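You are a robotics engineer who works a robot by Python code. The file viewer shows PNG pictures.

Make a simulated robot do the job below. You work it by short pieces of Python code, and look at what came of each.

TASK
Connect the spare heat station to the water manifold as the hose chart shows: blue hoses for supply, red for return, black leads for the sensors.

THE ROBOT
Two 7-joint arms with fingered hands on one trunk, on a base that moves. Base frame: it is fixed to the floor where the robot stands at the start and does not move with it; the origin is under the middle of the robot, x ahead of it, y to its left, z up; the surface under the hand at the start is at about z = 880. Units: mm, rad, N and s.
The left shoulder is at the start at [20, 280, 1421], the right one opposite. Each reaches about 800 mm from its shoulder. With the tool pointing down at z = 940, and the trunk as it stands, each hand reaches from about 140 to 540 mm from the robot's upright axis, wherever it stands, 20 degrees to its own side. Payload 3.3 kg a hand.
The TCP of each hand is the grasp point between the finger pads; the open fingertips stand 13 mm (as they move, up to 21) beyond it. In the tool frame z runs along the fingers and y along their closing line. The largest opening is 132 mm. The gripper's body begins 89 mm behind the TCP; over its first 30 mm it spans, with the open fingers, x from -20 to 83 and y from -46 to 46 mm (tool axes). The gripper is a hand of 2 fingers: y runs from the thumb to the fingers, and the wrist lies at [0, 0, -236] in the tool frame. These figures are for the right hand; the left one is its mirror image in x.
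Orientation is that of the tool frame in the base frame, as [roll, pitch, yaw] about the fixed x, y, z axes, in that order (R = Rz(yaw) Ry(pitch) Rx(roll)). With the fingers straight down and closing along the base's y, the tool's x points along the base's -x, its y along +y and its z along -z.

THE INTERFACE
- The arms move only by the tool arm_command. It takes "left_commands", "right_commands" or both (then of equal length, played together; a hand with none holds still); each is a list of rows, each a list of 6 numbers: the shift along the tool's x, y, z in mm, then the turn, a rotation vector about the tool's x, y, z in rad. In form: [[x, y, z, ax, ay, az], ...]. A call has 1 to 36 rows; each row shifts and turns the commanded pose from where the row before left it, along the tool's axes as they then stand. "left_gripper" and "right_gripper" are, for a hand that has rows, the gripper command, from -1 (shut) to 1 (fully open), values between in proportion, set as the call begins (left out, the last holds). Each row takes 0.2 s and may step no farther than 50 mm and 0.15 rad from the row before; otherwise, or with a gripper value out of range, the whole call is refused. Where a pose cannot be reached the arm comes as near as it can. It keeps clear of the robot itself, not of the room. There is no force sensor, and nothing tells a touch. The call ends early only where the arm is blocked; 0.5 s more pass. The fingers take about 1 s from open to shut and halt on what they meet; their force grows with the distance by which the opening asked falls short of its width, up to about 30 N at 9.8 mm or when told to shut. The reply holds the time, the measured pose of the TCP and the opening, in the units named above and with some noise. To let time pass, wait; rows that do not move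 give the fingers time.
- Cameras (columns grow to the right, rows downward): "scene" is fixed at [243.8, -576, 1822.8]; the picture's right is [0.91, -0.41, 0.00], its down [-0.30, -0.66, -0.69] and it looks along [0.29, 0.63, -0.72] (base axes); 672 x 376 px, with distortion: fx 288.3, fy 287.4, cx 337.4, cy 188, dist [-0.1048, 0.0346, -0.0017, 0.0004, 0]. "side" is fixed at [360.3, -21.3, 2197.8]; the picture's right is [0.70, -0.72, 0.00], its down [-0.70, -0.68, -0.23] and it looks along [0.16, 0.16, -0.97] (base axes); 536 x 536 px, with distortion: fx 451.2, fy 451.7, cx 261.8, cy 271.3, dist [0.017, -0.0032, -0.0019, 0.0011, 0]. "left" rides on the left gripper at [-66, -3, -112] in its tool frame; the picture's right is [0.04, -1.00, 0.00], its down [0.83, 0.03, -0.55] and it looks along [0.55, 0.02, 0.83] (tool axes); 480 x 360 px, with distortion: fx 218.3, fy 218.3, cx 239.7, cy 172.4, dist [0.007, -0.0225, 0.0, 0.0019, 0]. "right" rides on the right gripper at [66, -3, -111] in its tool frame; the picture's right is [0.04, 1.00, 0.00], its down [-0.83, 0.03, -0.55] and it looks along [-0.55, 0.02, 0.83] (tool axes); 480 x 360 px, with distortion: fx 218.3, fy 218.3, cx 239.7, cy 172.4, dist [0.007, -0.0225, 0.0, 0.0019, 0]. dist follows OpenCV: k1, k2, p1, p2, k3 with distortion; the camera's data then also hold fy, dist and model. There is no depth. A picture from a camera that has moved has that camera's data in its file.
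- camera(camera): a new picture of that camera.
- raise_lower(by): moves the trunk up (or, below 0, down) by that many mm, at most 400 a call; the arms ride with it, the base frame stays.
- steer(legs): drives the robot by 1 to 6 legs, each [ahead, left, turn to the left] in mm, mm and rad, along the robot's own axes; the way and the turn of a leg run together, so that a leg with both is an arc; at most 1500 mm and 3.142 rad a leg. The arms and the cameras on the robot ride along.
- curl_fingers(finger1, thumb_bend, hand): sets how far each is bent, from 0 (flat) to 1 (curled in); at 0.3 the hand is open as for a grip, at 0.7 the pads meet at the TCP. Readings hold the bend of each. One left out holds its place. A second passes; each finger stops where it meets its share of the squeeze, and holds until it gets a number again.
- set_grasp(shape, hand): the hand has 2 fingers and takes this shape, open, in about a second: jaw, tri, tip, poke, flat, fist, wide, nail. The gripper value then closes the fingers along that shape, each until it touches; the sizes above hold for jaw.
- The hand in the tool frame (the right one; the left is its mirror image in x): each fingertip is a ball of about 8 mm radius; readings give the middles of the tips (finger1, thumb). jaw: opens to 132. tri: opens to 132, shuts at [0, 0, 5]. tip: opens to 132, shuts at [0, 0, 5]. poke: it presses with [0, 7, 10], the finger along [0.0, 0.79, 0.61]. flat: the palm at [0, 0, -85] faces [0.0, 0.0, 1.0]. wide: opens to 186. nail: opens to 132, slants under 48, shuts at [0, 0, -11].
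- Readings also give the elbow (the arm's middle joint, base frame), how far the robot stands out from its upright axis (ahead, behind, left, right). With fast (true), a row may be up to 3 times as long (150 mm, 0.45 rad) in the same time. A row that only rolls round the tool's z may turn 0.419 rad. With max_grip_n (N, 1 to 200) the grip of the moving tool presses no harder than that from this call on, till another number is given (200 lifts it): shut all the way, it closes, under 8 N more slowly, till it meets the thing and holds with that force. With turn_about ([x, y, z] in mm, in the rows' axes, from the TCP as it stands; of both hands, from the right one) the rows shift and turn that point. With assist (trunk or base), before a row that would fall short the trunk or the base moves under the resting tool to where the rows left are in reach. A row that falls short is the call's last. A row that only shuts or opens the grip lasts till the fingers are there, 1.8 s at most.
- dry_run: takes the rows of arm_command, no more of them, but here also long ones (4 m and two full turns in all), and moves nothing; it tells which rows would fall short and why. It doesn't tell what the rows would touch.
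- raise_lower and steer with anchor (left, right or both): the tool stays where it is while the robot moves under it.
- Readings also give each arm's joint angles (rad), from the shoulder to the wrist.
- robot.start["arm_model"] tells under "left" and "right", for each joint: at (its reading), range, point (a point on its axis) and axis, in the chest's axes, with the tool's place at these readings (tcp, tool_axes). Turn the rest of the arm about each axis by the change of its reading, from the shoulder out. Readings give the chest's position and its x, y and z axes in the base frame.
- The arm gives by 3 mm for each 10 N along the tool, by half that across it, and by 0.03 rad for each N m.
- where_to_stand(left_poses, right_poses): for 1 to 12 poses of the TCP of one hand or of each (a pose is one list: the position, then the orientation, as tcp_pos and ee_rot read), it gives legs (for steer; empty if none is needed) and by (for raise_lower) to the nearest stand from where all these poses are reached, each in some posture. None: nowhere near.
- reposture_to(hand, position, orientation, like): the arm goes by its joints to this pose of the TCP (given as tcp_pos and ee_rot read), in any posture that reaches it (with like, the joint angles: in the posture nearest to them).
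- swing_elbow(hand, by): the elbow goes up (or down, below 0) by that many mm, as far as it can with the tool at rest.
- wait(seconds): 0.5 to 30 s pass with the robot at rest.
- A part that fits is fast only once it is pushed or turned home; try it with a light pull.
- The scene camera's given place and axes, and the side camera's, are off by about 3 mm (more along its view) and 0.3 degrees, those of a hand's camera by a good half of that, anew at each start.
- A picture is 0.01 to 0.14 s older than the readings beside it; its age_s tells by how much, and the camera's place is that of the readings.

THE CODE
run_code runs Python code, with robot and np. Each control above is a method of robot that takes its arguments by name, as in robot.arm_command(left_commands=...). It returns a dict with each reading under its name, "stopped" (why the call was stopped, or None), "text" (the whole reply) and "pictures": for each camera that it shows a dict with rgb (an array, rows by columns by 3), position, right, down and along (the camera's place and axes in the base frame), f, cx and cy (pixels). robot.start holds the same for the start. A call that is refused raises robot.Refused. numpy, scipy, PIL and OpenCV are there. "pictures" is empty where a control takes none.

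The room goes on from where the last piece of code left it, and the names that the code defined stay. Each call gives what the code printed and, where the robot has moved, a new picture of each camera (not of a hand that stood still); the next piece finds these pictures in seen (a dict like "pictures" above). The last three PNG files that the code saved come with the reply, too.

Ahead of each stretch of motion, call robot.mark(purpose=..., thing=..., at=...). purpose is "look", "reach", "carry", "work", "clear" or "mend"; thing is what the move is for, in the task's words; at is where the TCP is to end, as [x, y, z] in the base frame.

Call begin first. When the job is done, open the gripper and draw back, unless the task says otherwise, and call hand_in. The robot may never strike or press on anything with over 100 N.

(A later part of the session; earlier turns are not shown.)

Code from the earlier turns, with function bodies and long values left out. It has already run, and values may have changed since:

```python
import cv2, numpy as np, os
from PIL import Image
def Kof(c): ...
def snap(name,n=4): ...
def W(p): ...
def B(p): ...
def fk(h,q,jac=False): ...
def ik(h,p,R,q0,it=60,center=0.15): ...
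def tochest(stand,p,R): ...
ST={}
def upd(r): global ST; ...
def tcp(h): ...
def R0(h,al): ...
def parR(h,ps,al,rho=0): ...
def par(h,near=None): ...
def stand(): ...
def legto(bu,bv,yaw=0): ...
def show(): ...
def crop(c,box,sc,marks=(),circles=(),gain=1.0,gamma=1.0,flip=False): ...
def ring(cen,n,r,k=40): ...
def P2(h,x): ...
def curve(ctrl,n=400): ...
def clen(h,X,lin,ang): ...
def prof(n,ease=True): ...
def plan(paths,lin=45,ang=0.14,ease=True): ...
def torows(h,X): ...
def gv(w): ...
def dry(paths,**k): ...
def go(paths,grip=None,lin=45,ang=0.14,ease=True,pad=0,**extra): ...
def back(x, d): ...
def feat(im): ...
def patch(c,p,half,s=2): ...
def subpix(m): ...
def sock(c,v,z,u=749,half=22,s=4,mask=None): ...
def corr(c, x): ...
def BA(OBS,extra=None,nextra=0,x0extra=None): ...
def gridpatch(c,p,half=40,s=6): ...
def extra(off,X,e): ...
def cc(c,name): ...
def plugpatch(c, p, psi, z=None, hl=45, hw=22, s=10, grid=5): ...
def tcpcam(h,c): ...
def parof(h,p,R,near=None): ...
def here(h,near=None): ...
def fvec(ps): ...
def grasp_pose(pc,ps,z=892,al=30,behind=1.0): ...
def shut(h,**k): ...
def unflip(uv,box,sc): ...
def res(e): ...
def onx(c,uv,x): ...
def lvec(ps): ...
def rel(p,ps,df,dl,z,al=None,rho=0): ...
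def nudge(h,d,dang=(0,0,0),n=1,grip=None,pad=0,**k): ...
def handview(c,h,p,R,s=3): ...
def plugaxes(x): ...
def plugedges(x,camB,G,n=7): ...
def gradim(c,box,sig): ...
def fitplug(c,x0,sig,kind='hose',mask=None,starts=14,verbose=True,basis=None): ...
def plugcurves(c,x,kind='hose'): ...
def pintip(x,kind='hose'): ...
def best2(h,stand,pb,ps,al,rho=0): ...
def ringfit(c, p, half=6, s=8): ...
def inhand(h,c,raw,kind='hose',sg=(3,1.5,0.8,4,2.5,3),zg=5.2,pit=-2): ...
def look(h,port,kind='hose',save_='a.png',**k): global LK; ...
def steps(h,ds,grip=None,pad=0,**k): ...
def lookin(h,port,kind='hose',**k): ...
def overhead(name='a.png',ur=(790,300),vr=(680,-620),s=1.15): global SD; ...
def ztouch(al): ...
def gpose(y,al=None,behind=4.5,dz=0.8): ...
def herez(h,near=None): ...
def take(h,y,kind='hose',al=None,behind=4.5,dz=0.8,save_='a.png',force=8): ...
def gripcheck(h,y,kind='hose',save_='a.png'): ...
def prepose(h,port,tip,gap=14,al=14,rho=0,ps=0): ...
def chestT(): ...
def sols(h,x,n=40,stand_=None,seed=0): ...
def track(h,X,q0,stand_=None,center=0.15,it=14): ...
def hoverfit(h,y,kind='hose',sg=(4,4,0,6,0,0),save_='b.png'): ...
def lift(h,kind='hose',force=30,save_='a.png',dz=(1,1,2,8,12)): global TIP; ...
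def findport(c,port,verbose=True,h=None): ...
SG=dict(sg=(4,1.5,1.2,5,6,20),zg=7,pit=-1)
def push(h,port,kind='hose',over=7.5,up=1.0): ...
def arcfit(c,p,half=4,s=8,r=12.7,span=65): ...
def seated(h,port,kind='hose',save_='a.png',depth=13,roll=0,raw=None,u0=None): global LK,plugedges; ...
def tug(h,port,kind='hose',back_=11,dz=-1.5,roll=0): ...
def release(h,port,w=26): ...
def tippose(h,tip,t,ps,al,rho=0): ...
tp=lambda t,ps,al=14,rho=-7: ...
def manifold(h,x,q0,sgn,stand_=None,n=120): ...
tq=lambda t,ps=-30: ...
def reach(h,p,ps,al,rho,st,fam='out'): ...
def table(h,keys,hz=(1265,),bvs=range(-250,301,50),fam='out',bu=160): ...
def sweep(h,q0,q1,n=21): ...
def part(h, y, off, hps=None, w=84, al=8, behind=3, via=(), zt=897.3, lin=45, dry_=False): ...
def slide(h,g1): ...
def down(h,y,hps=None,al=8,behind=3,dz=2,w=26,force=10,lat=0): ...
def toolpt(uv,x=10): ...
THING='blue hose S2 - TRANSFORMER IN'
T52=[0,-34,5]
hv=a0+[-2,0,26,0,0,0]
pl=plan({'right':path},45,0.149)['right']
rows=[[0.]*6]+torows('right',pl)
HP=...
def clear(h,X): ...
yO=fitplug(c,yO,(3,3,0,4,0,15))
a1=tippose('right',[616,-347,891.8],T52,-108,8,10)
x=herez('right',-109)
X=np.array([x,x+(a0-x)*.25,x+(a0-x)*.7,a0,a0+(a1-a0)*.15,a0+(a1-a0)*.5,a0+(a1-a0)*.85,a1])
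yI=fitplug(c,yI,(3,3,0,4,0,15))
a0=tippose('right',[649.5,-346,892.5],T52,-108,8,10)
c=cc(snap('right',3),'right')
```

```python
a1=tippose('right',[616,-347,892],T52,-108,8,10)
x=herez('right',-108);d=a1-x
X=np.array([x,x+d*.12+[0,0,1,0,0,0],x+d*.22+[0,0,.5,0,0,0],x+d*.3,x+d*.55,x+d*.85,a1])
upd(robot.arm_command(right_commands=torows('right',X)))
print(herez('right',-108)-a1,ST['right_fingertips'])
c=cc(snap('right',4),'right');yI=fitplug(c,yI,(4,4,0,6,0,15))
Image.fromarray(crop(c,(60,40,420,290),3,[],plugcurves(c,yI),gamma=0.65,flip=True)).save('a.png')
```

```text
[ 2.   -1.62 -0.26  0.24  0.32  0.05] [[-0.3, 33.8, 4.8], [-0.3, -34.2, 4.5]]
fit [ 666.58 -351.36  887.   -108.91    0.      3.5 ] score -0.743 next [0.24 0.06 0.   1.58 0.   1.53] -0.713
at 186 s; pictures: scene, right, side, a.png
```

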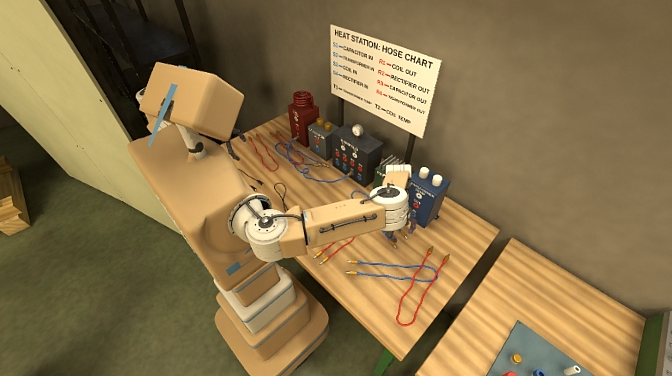

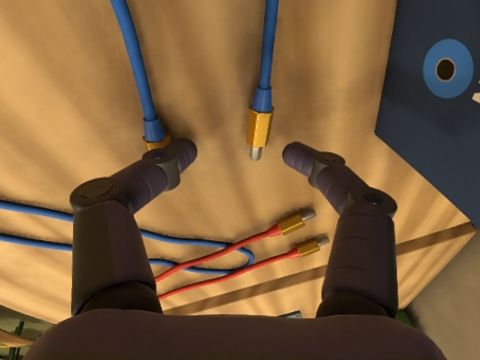

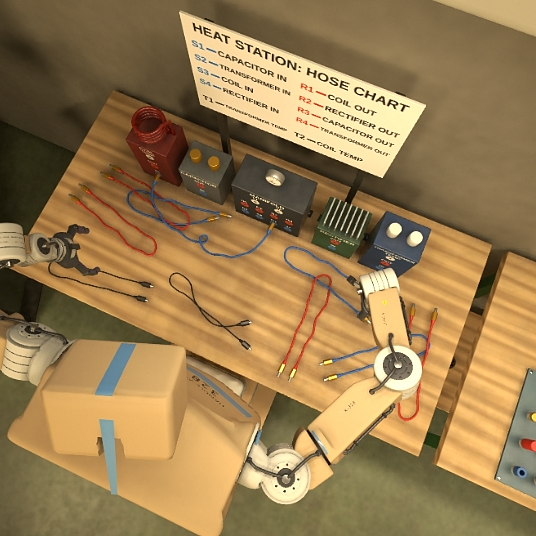

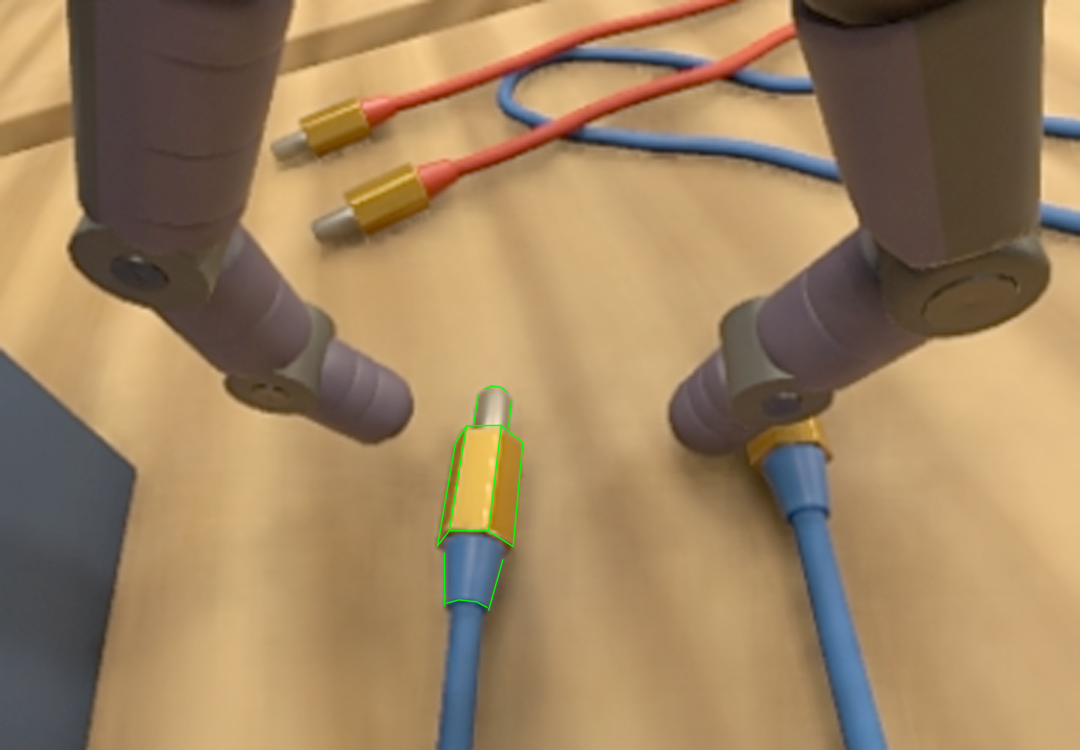

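```python
def down(h,y,hps=None,al=8,behind=3,dz=1,w=26,force=10,lat=0,hold=2,kind='hose',check=True):
    hps=y[3] if hps is None else hps;g=rel(y[:2],hps,12*np.sin(np.radians(al))-behind,lat,ztouch(al)+dz,al);x=herez(h,hps);d=g-x
    fz=[0]+[0]*(hold-1)+[.04,.3,.68,.92,1];fo=np.clip(np.arange(len(fz))/(hold+1.),0,1)
    X=np.array([x+d*[o,o,z,o,o,o] for z,o in zip(fz,fo)]);upd(robot.arm_command(**{h+'_commands':torows(h,X),h+'_gripper':gv(w)}))
    print('down',herez(h,hps),'err',herez(h,hps)-g,ST[h+'_fingertips'])
    if force:
        shut(h,max_grip_n=force)
        if check: return gripcheck(h,y,kind)
robot.mark(purpose='reach',thing=THING,at=W([667,-351,878]).tolist())
down('right',yI,lat=1.0,dz=1.0,hold=3)
```

```text
down [ 666.81 -350.07  877.87 -109.11    7.77   -0.33] err [-1.14  0.36 -0.15 -0.2  -0.23 -0.33] [[0.2, 20.2, -10.6], [0.6, -22.1, -11.1]]
shut w 14.6 [[-0.1, 13.7, -10.8], [0.2, -15.2, -10.9]] t 189.3
[ 666.58 -349.89  877.95 -109.1     7.78   -0.38] 877.7
fit [ 665.71 -351.52  884.89 -107.97    0.57    2.87] score -0.740 next [ 0.25  0.57  0.86  0.   -0.46 -0.74] -0.740
 in hand (fwd,left,up) [ 2.74 -0.34  6.63] yaw/pitch/roll [ 1.14 -7.2   3.4 ] tip [28.53  0.18  3.37]
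at 189 s; pictures: scene, right, side, a.png
```

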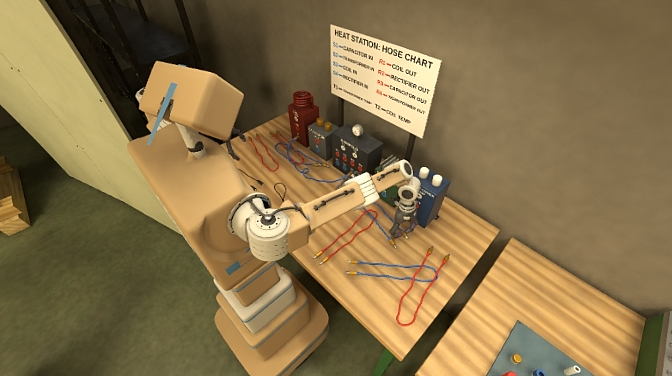

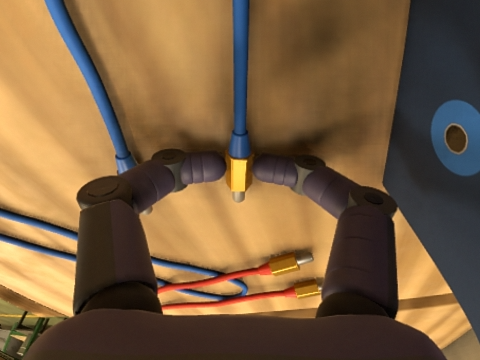

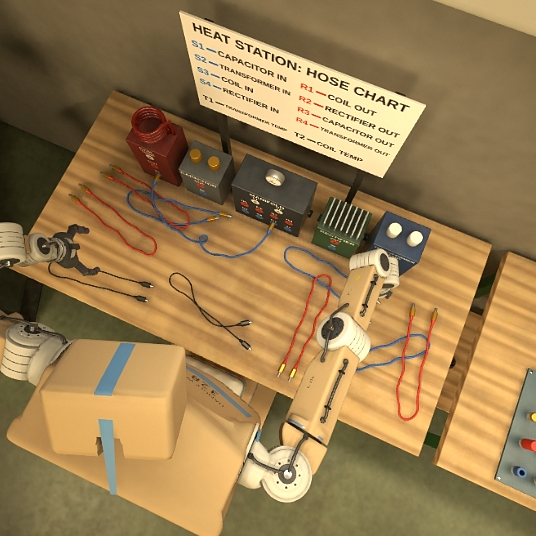

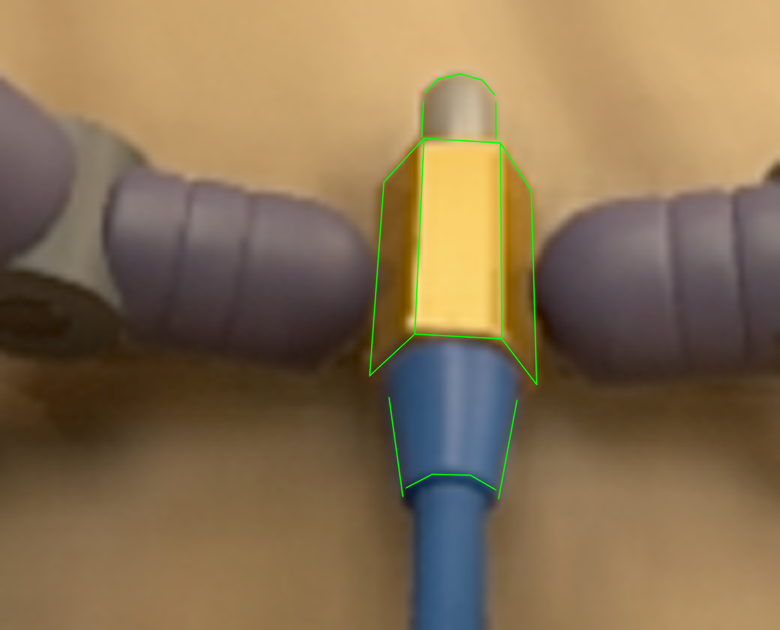

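```python
robot.mark(purpose='carry',thing=THING,at=W([700,50,915]).tolist())
lift('right');show()
```

```text
steps [ 669.19 -347.42  902.35 -109.06    7.77   -0.19] moved [ 2.61  2.48 24.39  0.05 -0.01  0.19] asked [ 0.  0. 24.  0.  0.  0.] w 7.7 t 190.8
fit [ 668.03 -348.34  908.62 -108.46    4.84    2.08] score -0.769 next [0.01 0.05 0.1  0.03 0.01 0.3 ] -0.769
 in hand (fwd,left,up) [ 2.09 -0.81  6.04] yaw/pitch/roll [ 0.58 -2.93  2.35] tip [28.05 -0.55  4.71]
[[0.2, 11.2, -10.9], [0.1, -12.1, -12.1]]
t 190.8 stand [161.85  26.17  -0.28] chest [147.4, 81.0, 1273.3]
left [447.36 427.5  992.8  -50.02  14.88  11.89] w 93.3 q [ 0.56  1.55 -0.46  2.48 -1.39 -0.16  0.01] tips [[0.0, 55.6, 5.2], [0.5, -55.5, 5.0]]
right [ 668.31 -347.43  902.2  -109.14    7.68   -0.2 ] w 7.7 q [ 1.53  0.17 -2.31  0.41 -1.27  0.55  2.24] tips [[0.2, 11.2, -10.9], [0.1, -12.1, -12.1]]
at 191 s; pictures: scene, right, side, a.png
```

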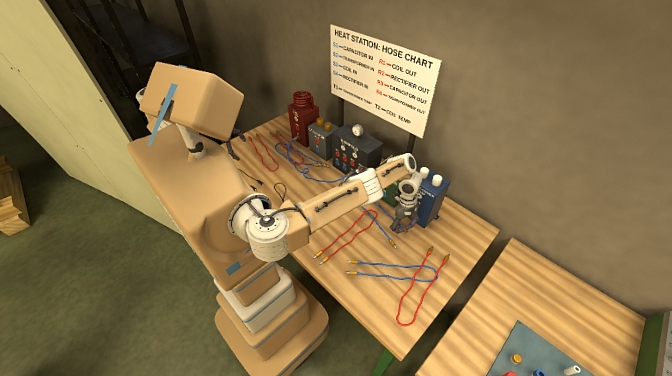

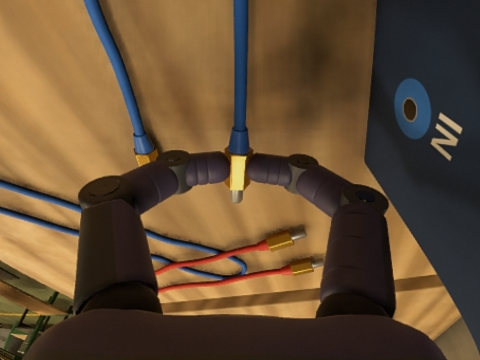

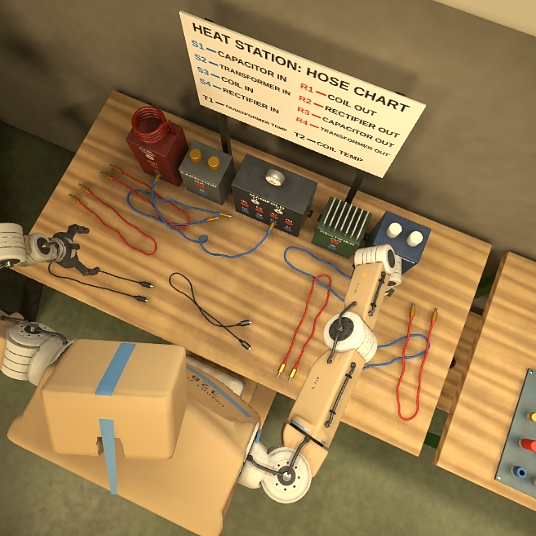

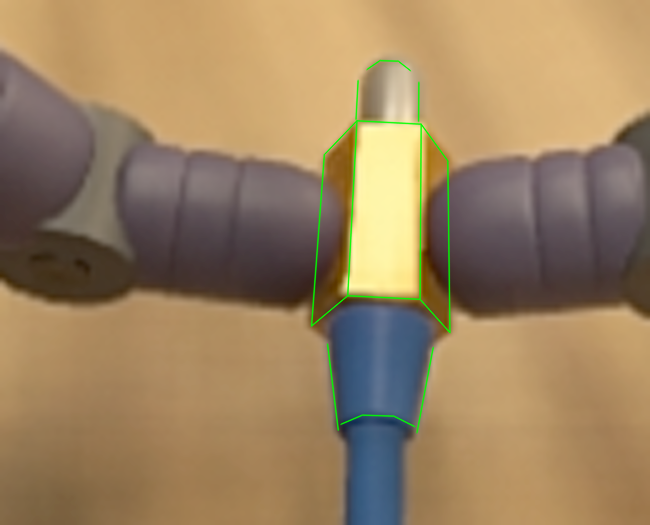

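```python
x0=herez('right',-109)
path=[x0,[672,-352,935,-80,9,0],[684,-320,958,-10,11,0],[672,-240,962,35,12,0],[658,-178,962,42,12,-3]]
X=plan({'right':path},lin=32,ang=0.135)['right'];print(clear('right',X));dry({'right':path},lin=32,ang=0.135)
go({'right':path},lin=32,ang=0.135)
raw=snap('right',3);c=cc(raw,'right');y=inhand('right',c,raw,**SG)
Image.fromarray(crop(c,(185,110,315,215),5,[],plugcurves(c,y),gamma=0.7,flip=True)).save('a.png')
overhead('b.png',(790,400),(200,-450),2.1)
```

```text
7.398340586635641
22 rows: every row is in reach
right fingertips at the last pose, as now bent (base frame): [[667.0, 61.0, 972.0], [688.0, 49.0, 974.0]]
right 22 rows -> [ 657.72 -179.36  961.6    42.29   11.76   -2.67] err [-0.28 -1.36 -0.4   0.29 -0.24  0.33] w 7.3 q [ 1.87  0.37 -2.17  1.48 -0.92  0.19  0.4 ]
fit [ 657.33 -179.27  970.01   42.74   13.37   -3.22] score -0.719 next [ 0.    0.   -0.   -0.02 -0.05 -0.12] -0.719
 in hand (fwd,left,up) [ 1.72 -1.04  6.47] yaw/pitch/roll [-0.06  1.56 -0.44] tip [27.71 -1.06  7.18]
at 196 s; pictures: scene, right, side, a.png, b.png
```

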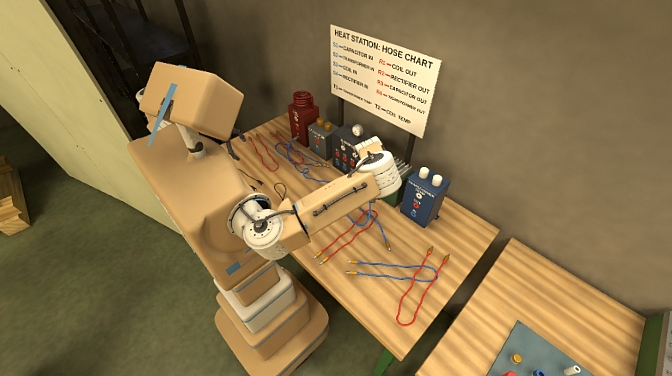

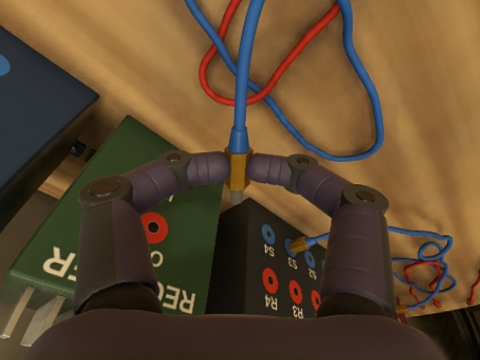

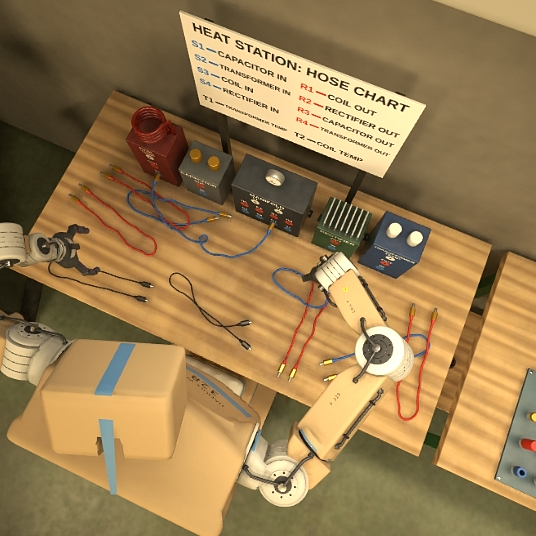

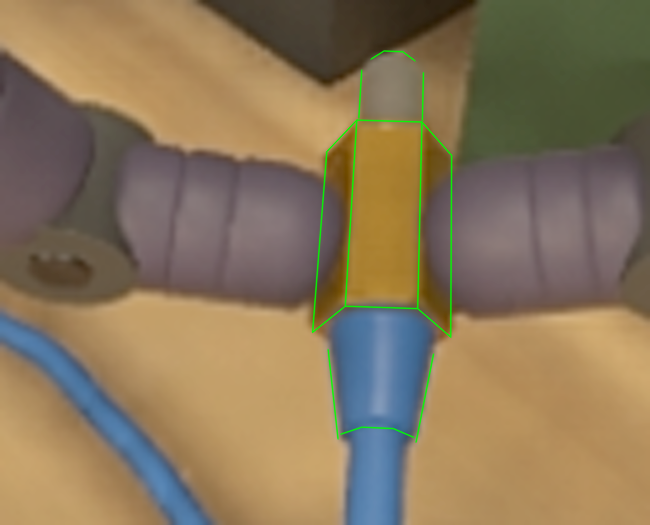

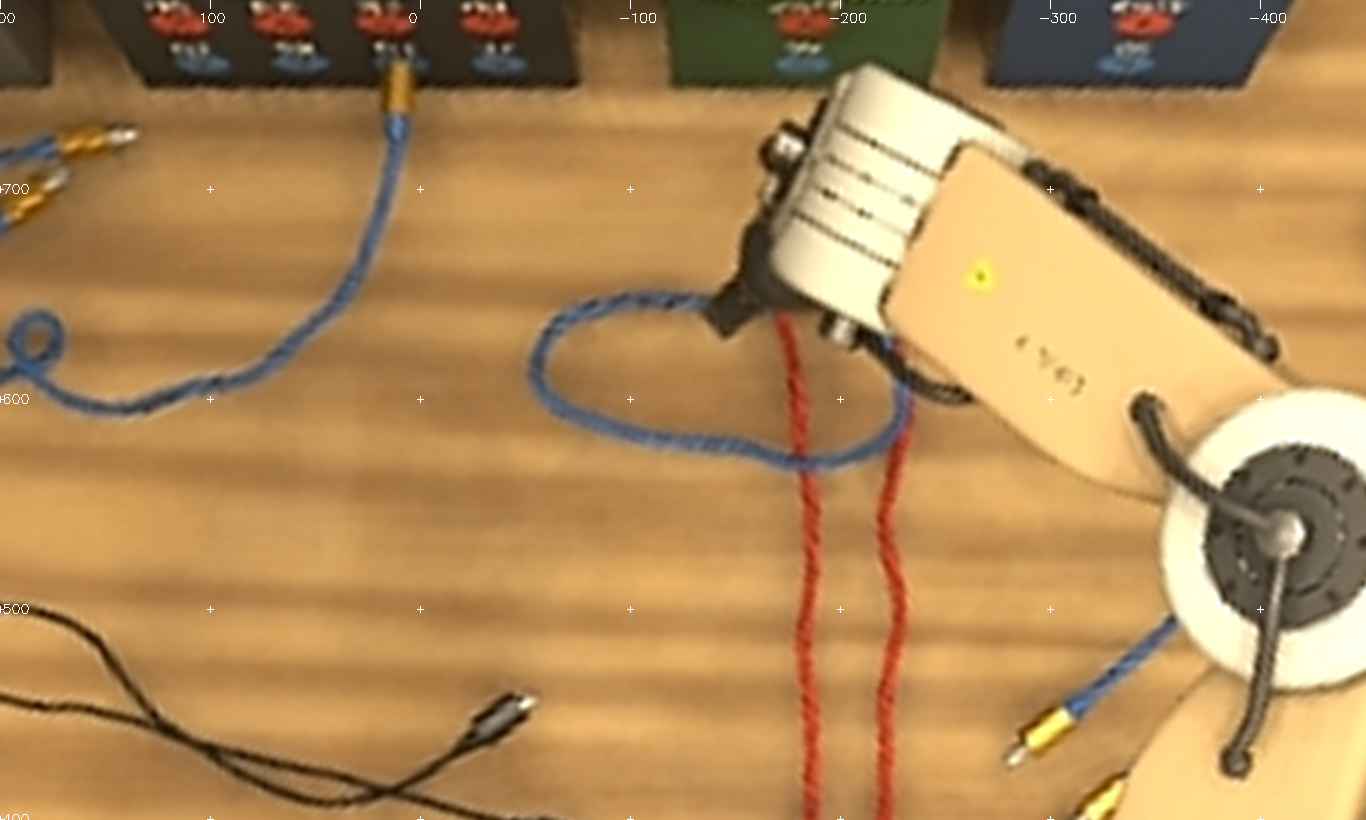

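```python
x0=herez('right',42)
path=[x0,[610,-190,990,75,10,0],[530,-185,990,100,8,0],[500,-120,972,98,8,0]]
dry({'right':path},lin=30,ang=0.13)
robot.mark(purpose='carry',thing=THING,at=W([700,50,915]).tolist())
go({'right':path},lin=30,ang=0.13)
raw=snap('right',3);c=cc(raw,'right');y=inhand('right',c,raw,**SG)
overhead('b.png',(790,400),(200,-450),2.1)
SC=cc(snap('scene',4),'scene');Image.fromarray(crop(SC,(290,130,440,270),6,gamma=0.9)).save('a.png')
```

```text
11 rows: every row is in reach
right fingertips at the last pose, as now bent (base frame): [[502.0, 52.0, 981.0], [523.0, 64.0, 983.0]]
right 11 rows -> [ 500.16 -119.89  971.3    97.84    7.74   -0.49] err [ 0.16  0.11 -0.7  -0.16 -0.26 -0.49] w 7.3 q [ 1.98  0.36 -2.13  2.01 -0.91  0.17 -0.09]
fit [ 500.46 -118.5   977.82   97.86    7.27   -3.73] score -0.746 next [-0.01  0.06 -0.07 -0.01  0.08  0.03] -0.746
 in hand (fwd,left,up) [ 1.7  -1.06  6.6 ] yaw/pitch/roll [ 0.   -0.57 -3.39] tip [27.7  -1.06  6.34]
at 199 s; pictures: scene, right, side, b.png, a.png
```

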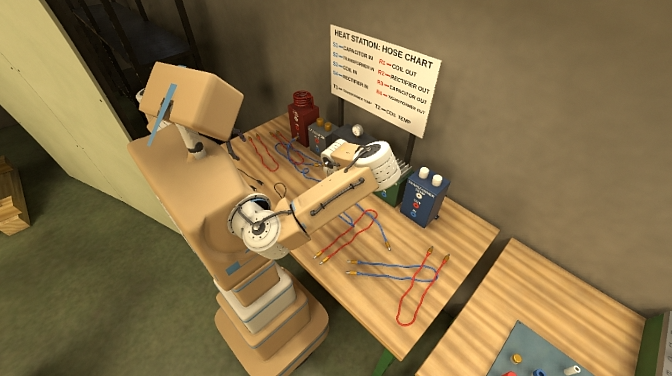

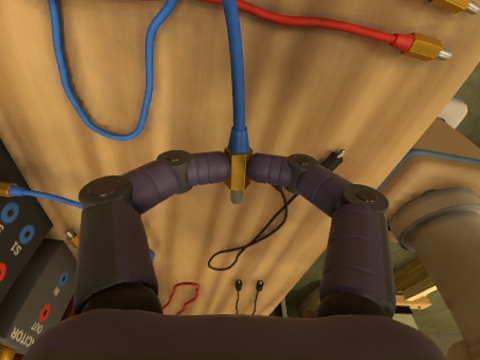

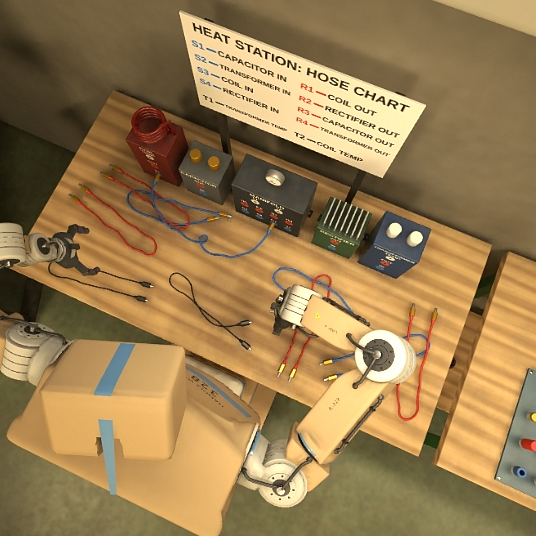

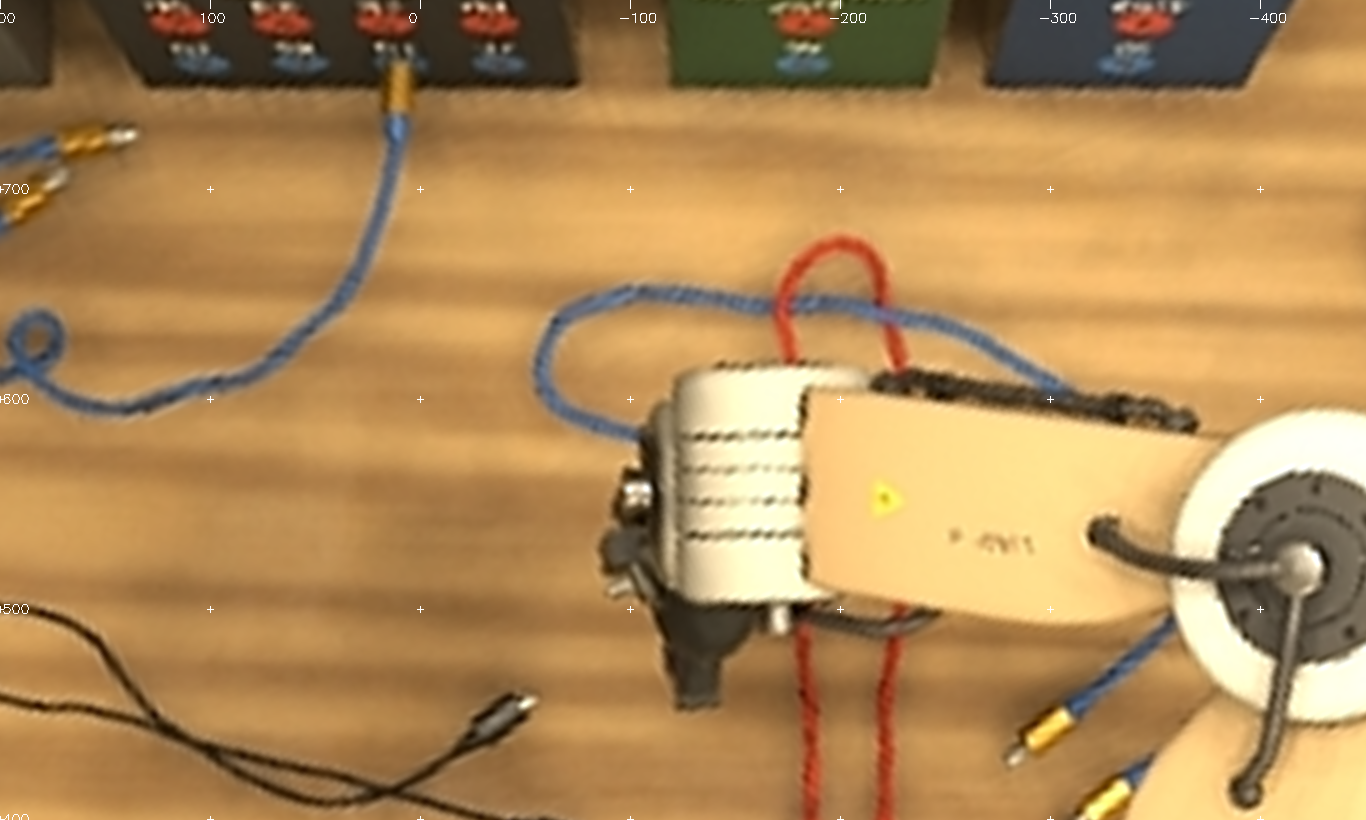

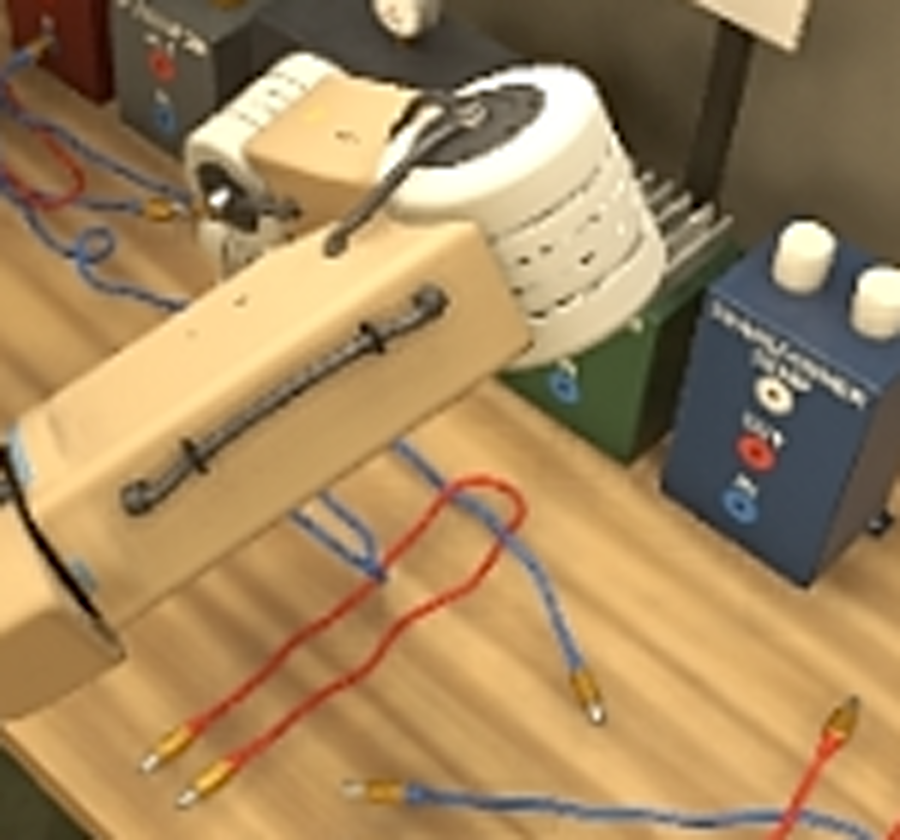

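```python
upd(robot.steer(legs=[legto(159,255)]));show()
raw=snap('right',3);c=cc(raw,'right');y=inhand('right',c,raw,**SG)
overhead('b.png',(790,400),(250,-450),2.0)
```

```text
t 201.5 stand [157.47 255.12   0.53] chest [61.5, 297.2, 1273.1]
left [441.23 661.56 991.9  -49.6   14.94  11.95] w 93.3 q [ 0.56  1.54 -0.46  2.48 -1.39 -0.16  0.01] tips [[0.0, 55.6, 5.2], [0.5, -55.5, 5.0]]
right [495.84 112.45 972.1   98.28   7.68  -0.2 ] w 7.3 q [ 1.98  0.36 -2.13  2.01 -0.91  0.17 -0.09] tips [[0.2, 11.2, -10.9], [0.1, -12.1, -12.1]]
fit [496.38 116.02 977.88  98.19   6.61  -3.53] score -0.697 next [ 0.01 -0.07  0.07  0.01 -0.06  0.08] -0.697
 in hand (fwd,left,up) [ 1.77 -1.13  6.52] yaw/pitch/roll [-0.02 -1.11 -3.26] tip [27.77 -1.14  6.02]
at 201 s; pictures: scene, right, left, side, b.png
```

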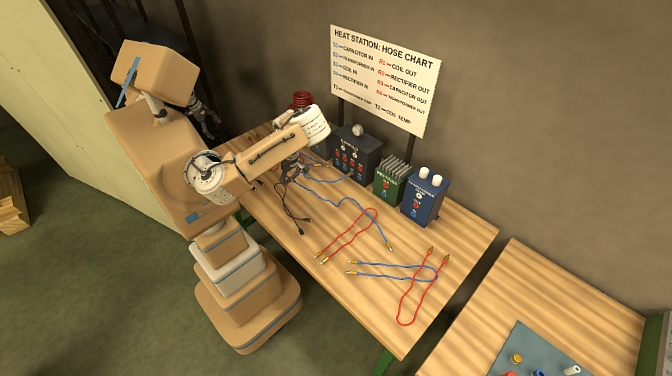

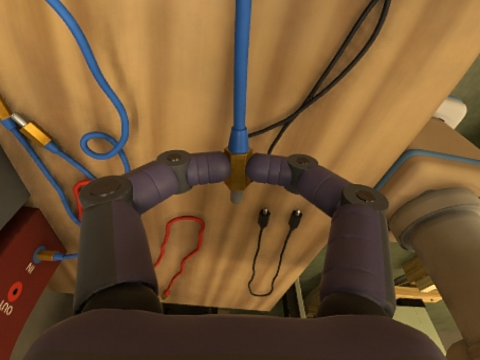

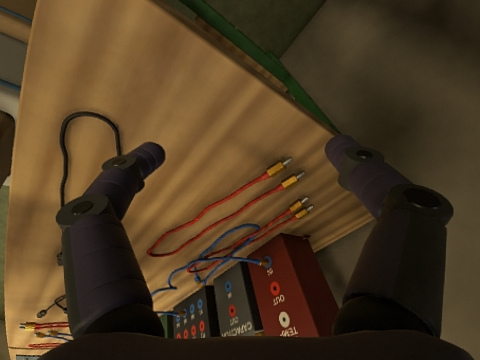

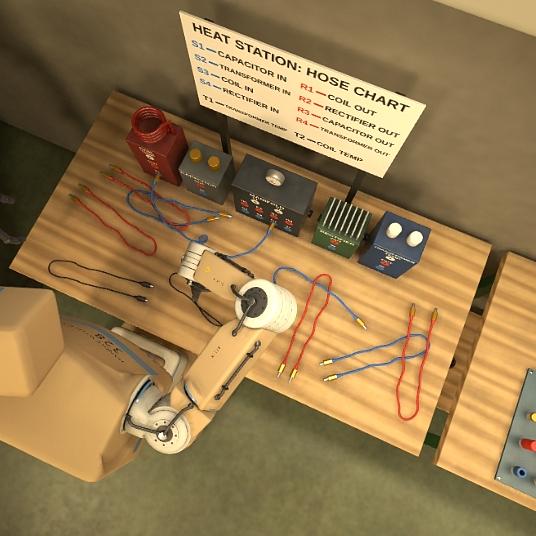

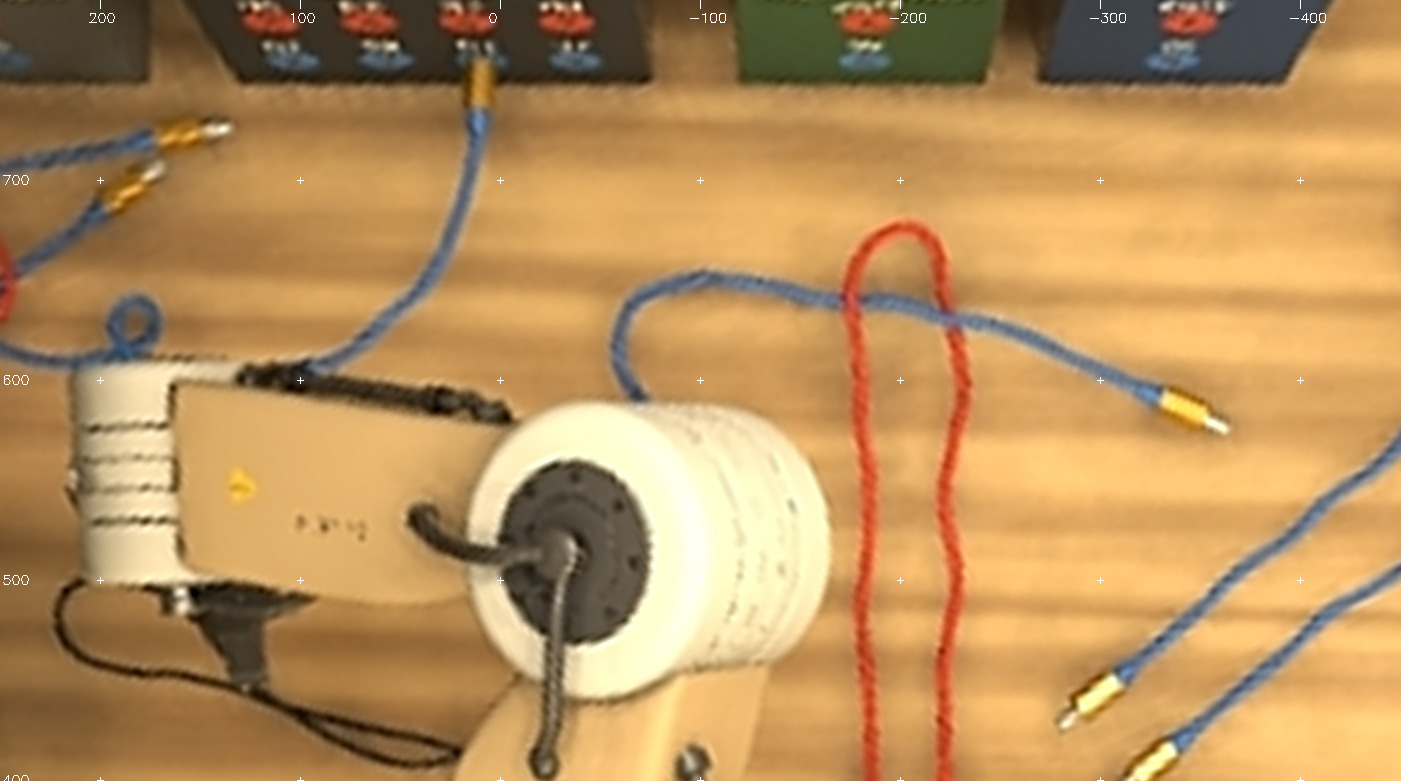

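```python
TIP=np.array([27.8,-1.1,6.0])
pp=prepose('right','S2',TIP,gap=13,al=14,rho=-16);print(pp)
x0=herez('right',98)
path=[x0,[560,105,970,55,11,-5],[640,62,950,8,14,-15],pp+[-22,0,8,0,0,0],pp]
X=plan({'right':path},lin=35,ang=0.13)['right'];print(clear('right',X))
X2=np.vstack([X]+[pp+[d,0,4,0,0,0] for d in(10,20,30,38)])
print(robot.dry_run(right_commands=torows('right',X2))['text'])
tr=track('right',X2,ST['right_joint angles'])
for t_ in tr[::2]+tr[-1:]: print(round(t_[0],1),round(t_[1],2),t_[2])
```

```text
[708.58  49.2  909.24   0.    14.   -16.  ]
29.736779295577094
right hand would fall short: row 19, 20 (row 19: joint 3 at its end (1 is at the shoulder); short by 9.0 mm and 0.0 rad; another posture of the arm reaches the last pose; with assist the robot looks for a place from which the rows are in reach)
right fingertips at the last pose, as now bent (base frame): [[678.0, 314.0, 920.0], [686.0, 292.0, 928.0]]
0.0 0.46 [ 1.91  0.37 -2.04  1.97 -1.    0.17 -0.13]
0.0 0.38 [ 1.84  0.42 -1.95  1.95 -1.09  0.1   0.01]
0.0 0.35 [ 1.81  0.44 -1.91  1.92 -1.12  0.02  0.21]
0.0 0.32 [ 1.79  0.42 -1.91  1.88 -1.14 -0.05  0.43]
0.0 0.3 [ 1.79  0.37 -1.93  1.82 -1.17 -0.11  0.65]
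0.0 0.26 [ 1.79  0.3  -1.97  1.71 -1.2  -0.13  0.87]
0.0 0.22 [ 1.77  0.19 -2.03  1.52 -1.24 -0.12  1.03]
0.0 0.2 [ 1.66  0.04 -2.07  1.09 -1.27 -0.05  1.  ]
0.0 0.22 [ 1.52 -0.15 -2.1   0.5  -1.25  0.04  0.71]
67.5 0.0 [ 1.52 -0.29 -2.57  0.38 -1.02  0.57  0.93]
255.1 0.0 [ 1.57 -0.32 -2.57  0.4  -0.8   0.81  1.15]
255.1 0.0 [ 1.57 -0.32 -2.57  0.4  -0.8   0.81  1.15]
at 201 s; pictures: scene, side
```

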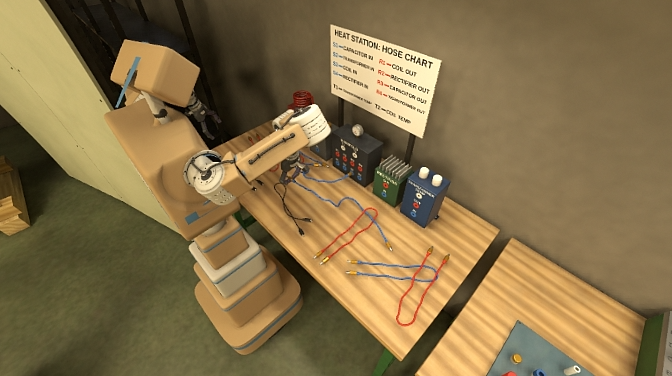

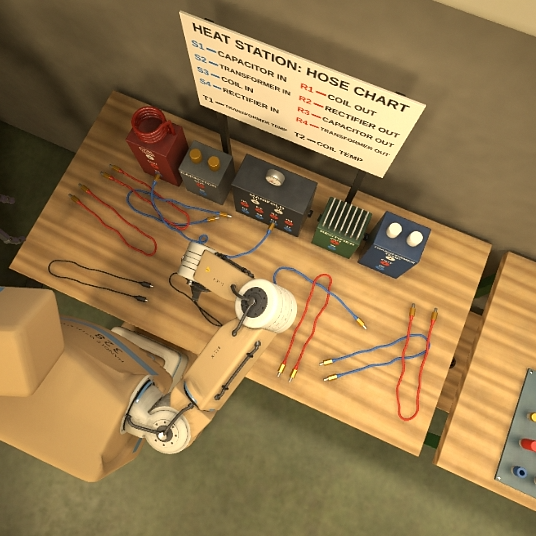

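```python
def maxu(h,x,q0,st=None):
    q=np.array(q0,float);best=None
    for d in range(0,120,3):
        p,R=P2(h,np.array(x,float)+[d,0,0,0,0,0])
        if st is None: cp,cR=chestT();p,R=cR.T@(p-cp),cR.T@R
        else: p,R=tochest(st,p,R)
        q,e,mg=ik(h,p,R,q,25)
        if e>0.5: break
        best=x[0]+d
    return best
for st in [(157,255,1273,0),(162,255,1260,0),(162,310,1260,0)]:
    for al in(14,17,20):
        x=[690,49,913,0,al,-16];print(st,al,'out',maxu('right',x,[1.52,-0.1,-2.1,0.7,-1.25,0.04,0.7],st),'down',maxu('right',x,[1.0,-0.1,-0.55,1.0,0,-1.6,-1.0],st))
for x in (pp,pp+[-30,3,15,0,0,0],np.array([640,62,950,8,14,-15.])):
    q=track('right',[x],[1.6,0,-2.07,0.9,-1.27,0,0.9],it=40)[0][2]
    for sg in(1,-1):
        m=manifold('right',x,q,sg);cp,cR=chestT()
        print(x.round(0),sg,len(m));
        for qq in list(m[::10])+[m[-1]]: print('   ',qq,'elbow',B(cp+cR@fk('right',qq)[2][3]).round(0))
```

```text
(157, 255, 1273, 0) 14 out 765 down 765
(157, 255, 1273, 0) 17 out 777 down 777
(157, 255, 1273, 0) 20 out 786 down 786
(162, 255, 1260, 0) 14 out 732 down 771
(162, 255, 1260, 0) 17 out 783 down 783
(162, 255, 1260, 0) 20 out 795 down 795
(162, 310, 1260, 0) 14 out 747 down 783
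(162, 310, 1260, 0) 17 out 795 down 795
(162, 310, 1260, 0) 20 out 807 down 807
[709.  49. 909.   0.  14. -16.] 1 14
    [ 1.48 -0.15 -1.96  0.43 -1.29 -0.07  0.61] elbow [ 458.   47. 1236.]
    [ 1.61 -0.16 -2.43  0.71 -1.07  0.29  0.98] elbow [ 461.   43. 1262.]
    [ 1.66 -0.18 -2.56  0.79 -0.97  0.37  1.11] elbow [ 461.   45. 1272.]
[709.  49. 909.   0.  14. -16.] -1 81
    [ 1.48 -0.15 -1.96  0.43 -1.29 -0.07  0.61] elbow [ 458.   47. 1236.]
    [ 1.4  -0.11 -1.43  0.32 -1.32 -0.55  0.32] elbow [ 459.   38. 1227.]
    [ 1.27 -0.03 -0.9   0.45 -1.28 -1.07  0.11] elbow [ 459.    9. 1202.]
    [ 1.06 -0.02 -0.47  0.7  -1.09 -1.5  -0.22] elbow [ 442.   -5. 1152.]
    [ 0.89 -0.03 -0.39  0.95 -0.59 -1.66 -0.71] elbow [ 418.   -4. 1110.]
    [ 0.84 -0.03 -0.51  1.04  0.01 -1.69 -1.21] elbow [ 408.    0. 1096.]
    [ 0.87 -0.08 -0.63  0.95  0.62 -1.66 -1.7 ] elbow [ 410.   18. 1102.]
    [ 0.95 -0.23 -0.52  0.69  1.1  -1.49 -2.19] elbow [ 417.   59. 1129.]
    [ 1.08 -0.39 -0.06  0.44  1.28 -1.07 -2.51] elbow [ 426.   90. 1170.]
    [ 1.08 -0.39 -0.06  0.44  1.28 -1.07 -2.51] elbow [ 426.   90. 1170.]
[679.  52. 924.   0.  14. -16.] 1 12
    [ 1.6   0.01 -2.    0.94 -1.32 -0.09  0.94] elbow [ 468.    1. 1269.]
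    [ 1.78 -0.1  -2.48  1.11 -0.98  0.25  1.24] elbow [ 463.   25. 1310.]
    [ 1.8  -0.12 -2.53  1.13 -0.94  0.28  1.28] elbow [ 462.   28. 1314.]
[679.  52. 924.   0.  14. -16.] -1 7
    [ 1.6   0.01 -2.    0.94 -1.32 -0.09  0.94] elbow [ 468.    1. 1269.]
    [ 1.49  0.04 -1.68  0.84 -1.45 -0.36  0.79] elbow [ 467.   -6. 1244.]
[640.  62. 950.   8.  14. -15.] 1 11
    [ 1.76  0.12 -2.07  1.41 -1.27 -0.08  1.12] elbow [ 467.  -33. 1314.]
    [ 1.99 -0.07 -2.53  1.51 -0.83  0.18  1.37] elbow [ 451.   13. 1368.]
    [ 1.99 -0.07 -2.53  1.51 -0.83  0.18  1.37] elbow [ 451.   13. 1368.]
[640.  62. 950.   8.  14. -15.] -1 6
    [ 1.76  0.12 -2.07  1.41 -1.27 -0.08  1.12] elbow [ 467.  -33. 1314.]
    [ 1.63  0.17 -1.81  1.35 -1.45 -0.24  1.02] elbow [ 469.  -45. 1281.]
at 201 s; pictures: none, as the robot has not moved
```

```python
go({'right':path},lin=35,ang=0.13)
print(B(ST['right_elbow']))
upd(robot.swing_elbow(hand='right',by=1150-ST['right_elbow'][2]));show();print(B(ST['right_elbow']))
d=look('right','S2',**SG)
```

```text
right 16 rows -> [710.07  46.62 907.3    0.19  14.01 -15.96] err [ 1.49 -2.58 -1.94  0.19  0.01  0.04] w 7.3 q [ 1.6  -0.09 -2.27  0.76 -1.15  0.14  0.92]
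[ 466.1    26.22 1261.5 ]
t 207.7 stand [157.56 255.09   0.53] chest [63.4, 298.8, 1273.2]
left [441.11 661.82 991.7  -49.64  14.93  11.78] w 93.3 q [ 0.56  1.54 -0.46  2.48 -1.39 -0.16  0.01] tips [[0.0, 55.6, 5.2], [0.5, -55.5, 5.0]]
right [708.54  45.05 907.4    0.15  13.77 -15.92] w 7.3 q [ 1.05  0.   -0.44  0.73 -1.19 -1.52 -0.14] tips [[0.2, 11.2, -10.9], [0.1, -12.1, -12.1]]
[ 443.92   -9.65 1145.8 ]
fit [708.58  47.   915.61   3.56  11.43 -16.31] score -0.714 next [-0.02  0.01  0.03 -0.03  0.02  0.02] -0.714
 in hand (fwd,left,up) [ 1.9  -1.07  6.85] yaw/pitch/roll [ 0.06 -1.97 -0.  ] tip [27.89 -1.05  5.96]
port S2 [750.21  51.34 919.36] shift [ 1.61  0.69 -0.97] n 5 own True
tip->port [16.2   2.76 -1.4 ] plug yaw/pitch [ 3.56 11.43]
at 208 s; pictures: scene, right, side, a.png
```

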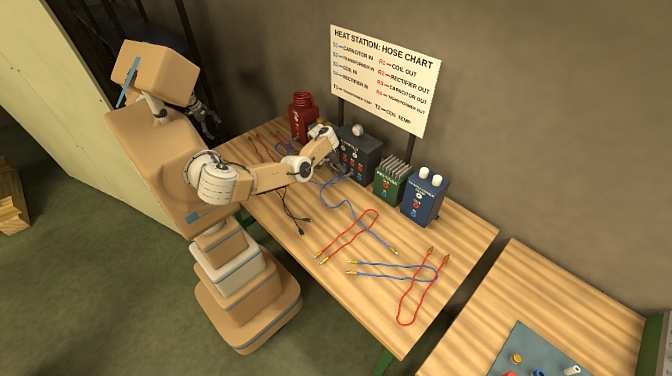

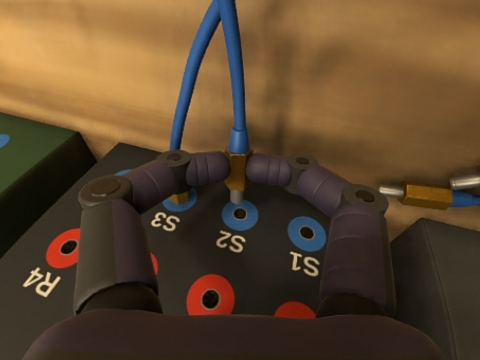

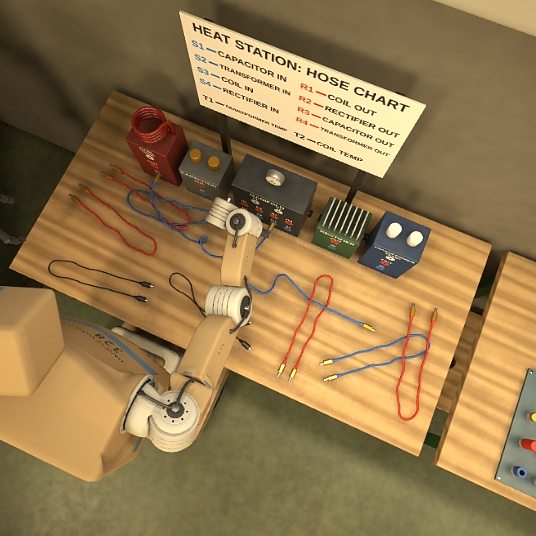

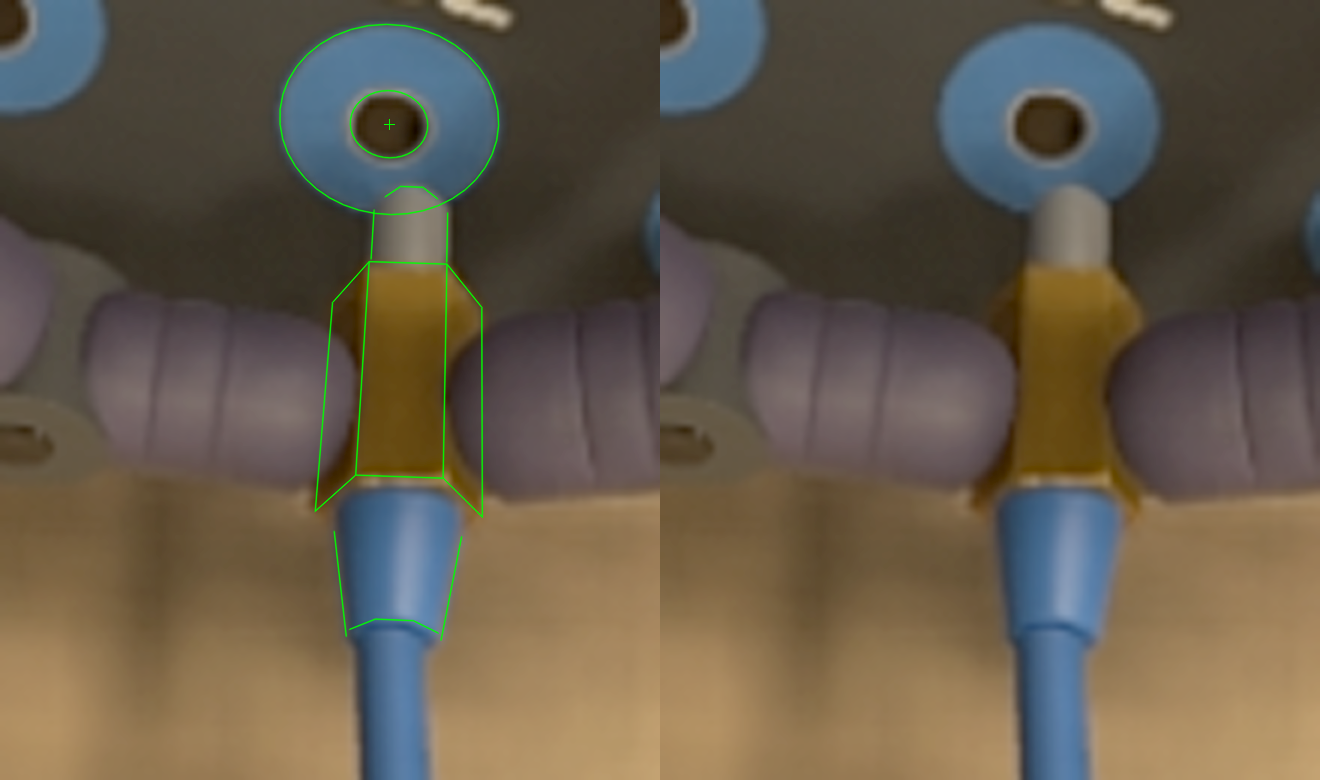

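```python
robot.mark(purpose='carry',thing=THING,at=W(here('right')[:3]+d).tolist())
nudge('right',d-[1.5,0,0],n=2)
d=look('right','S2',**SG)
```

```text
nudge [724.71  49.88 906.44   0.21  14.05 -15.97] moved [16.33  3.8  -2.04  0.03  0.17 -0.02] w 7.3 t 208.7
fit [725.02  50.68 913.42   3.58  11.74 -14.61] score -0.727 next [-0.2  -0.02  0.13 -0.18 -0.29 -0.55] -0.726
 in hand (fwd,left,up) [ 1.99 -1.15  6.65] yaw/pitch/roll [-0.03 -1.84  1.71] tip [27.97 -1.16  5.82]
port S2 [749.97  51.45 918.46] shift [ 1.37  0.85 -1.8 ] n 4 own True
tip->port [-0.45 -0.83 -0.25] plug yaw/pitch [ 3.58 11.74]
at 209 s; pictures: scene, right, side, a.png
```

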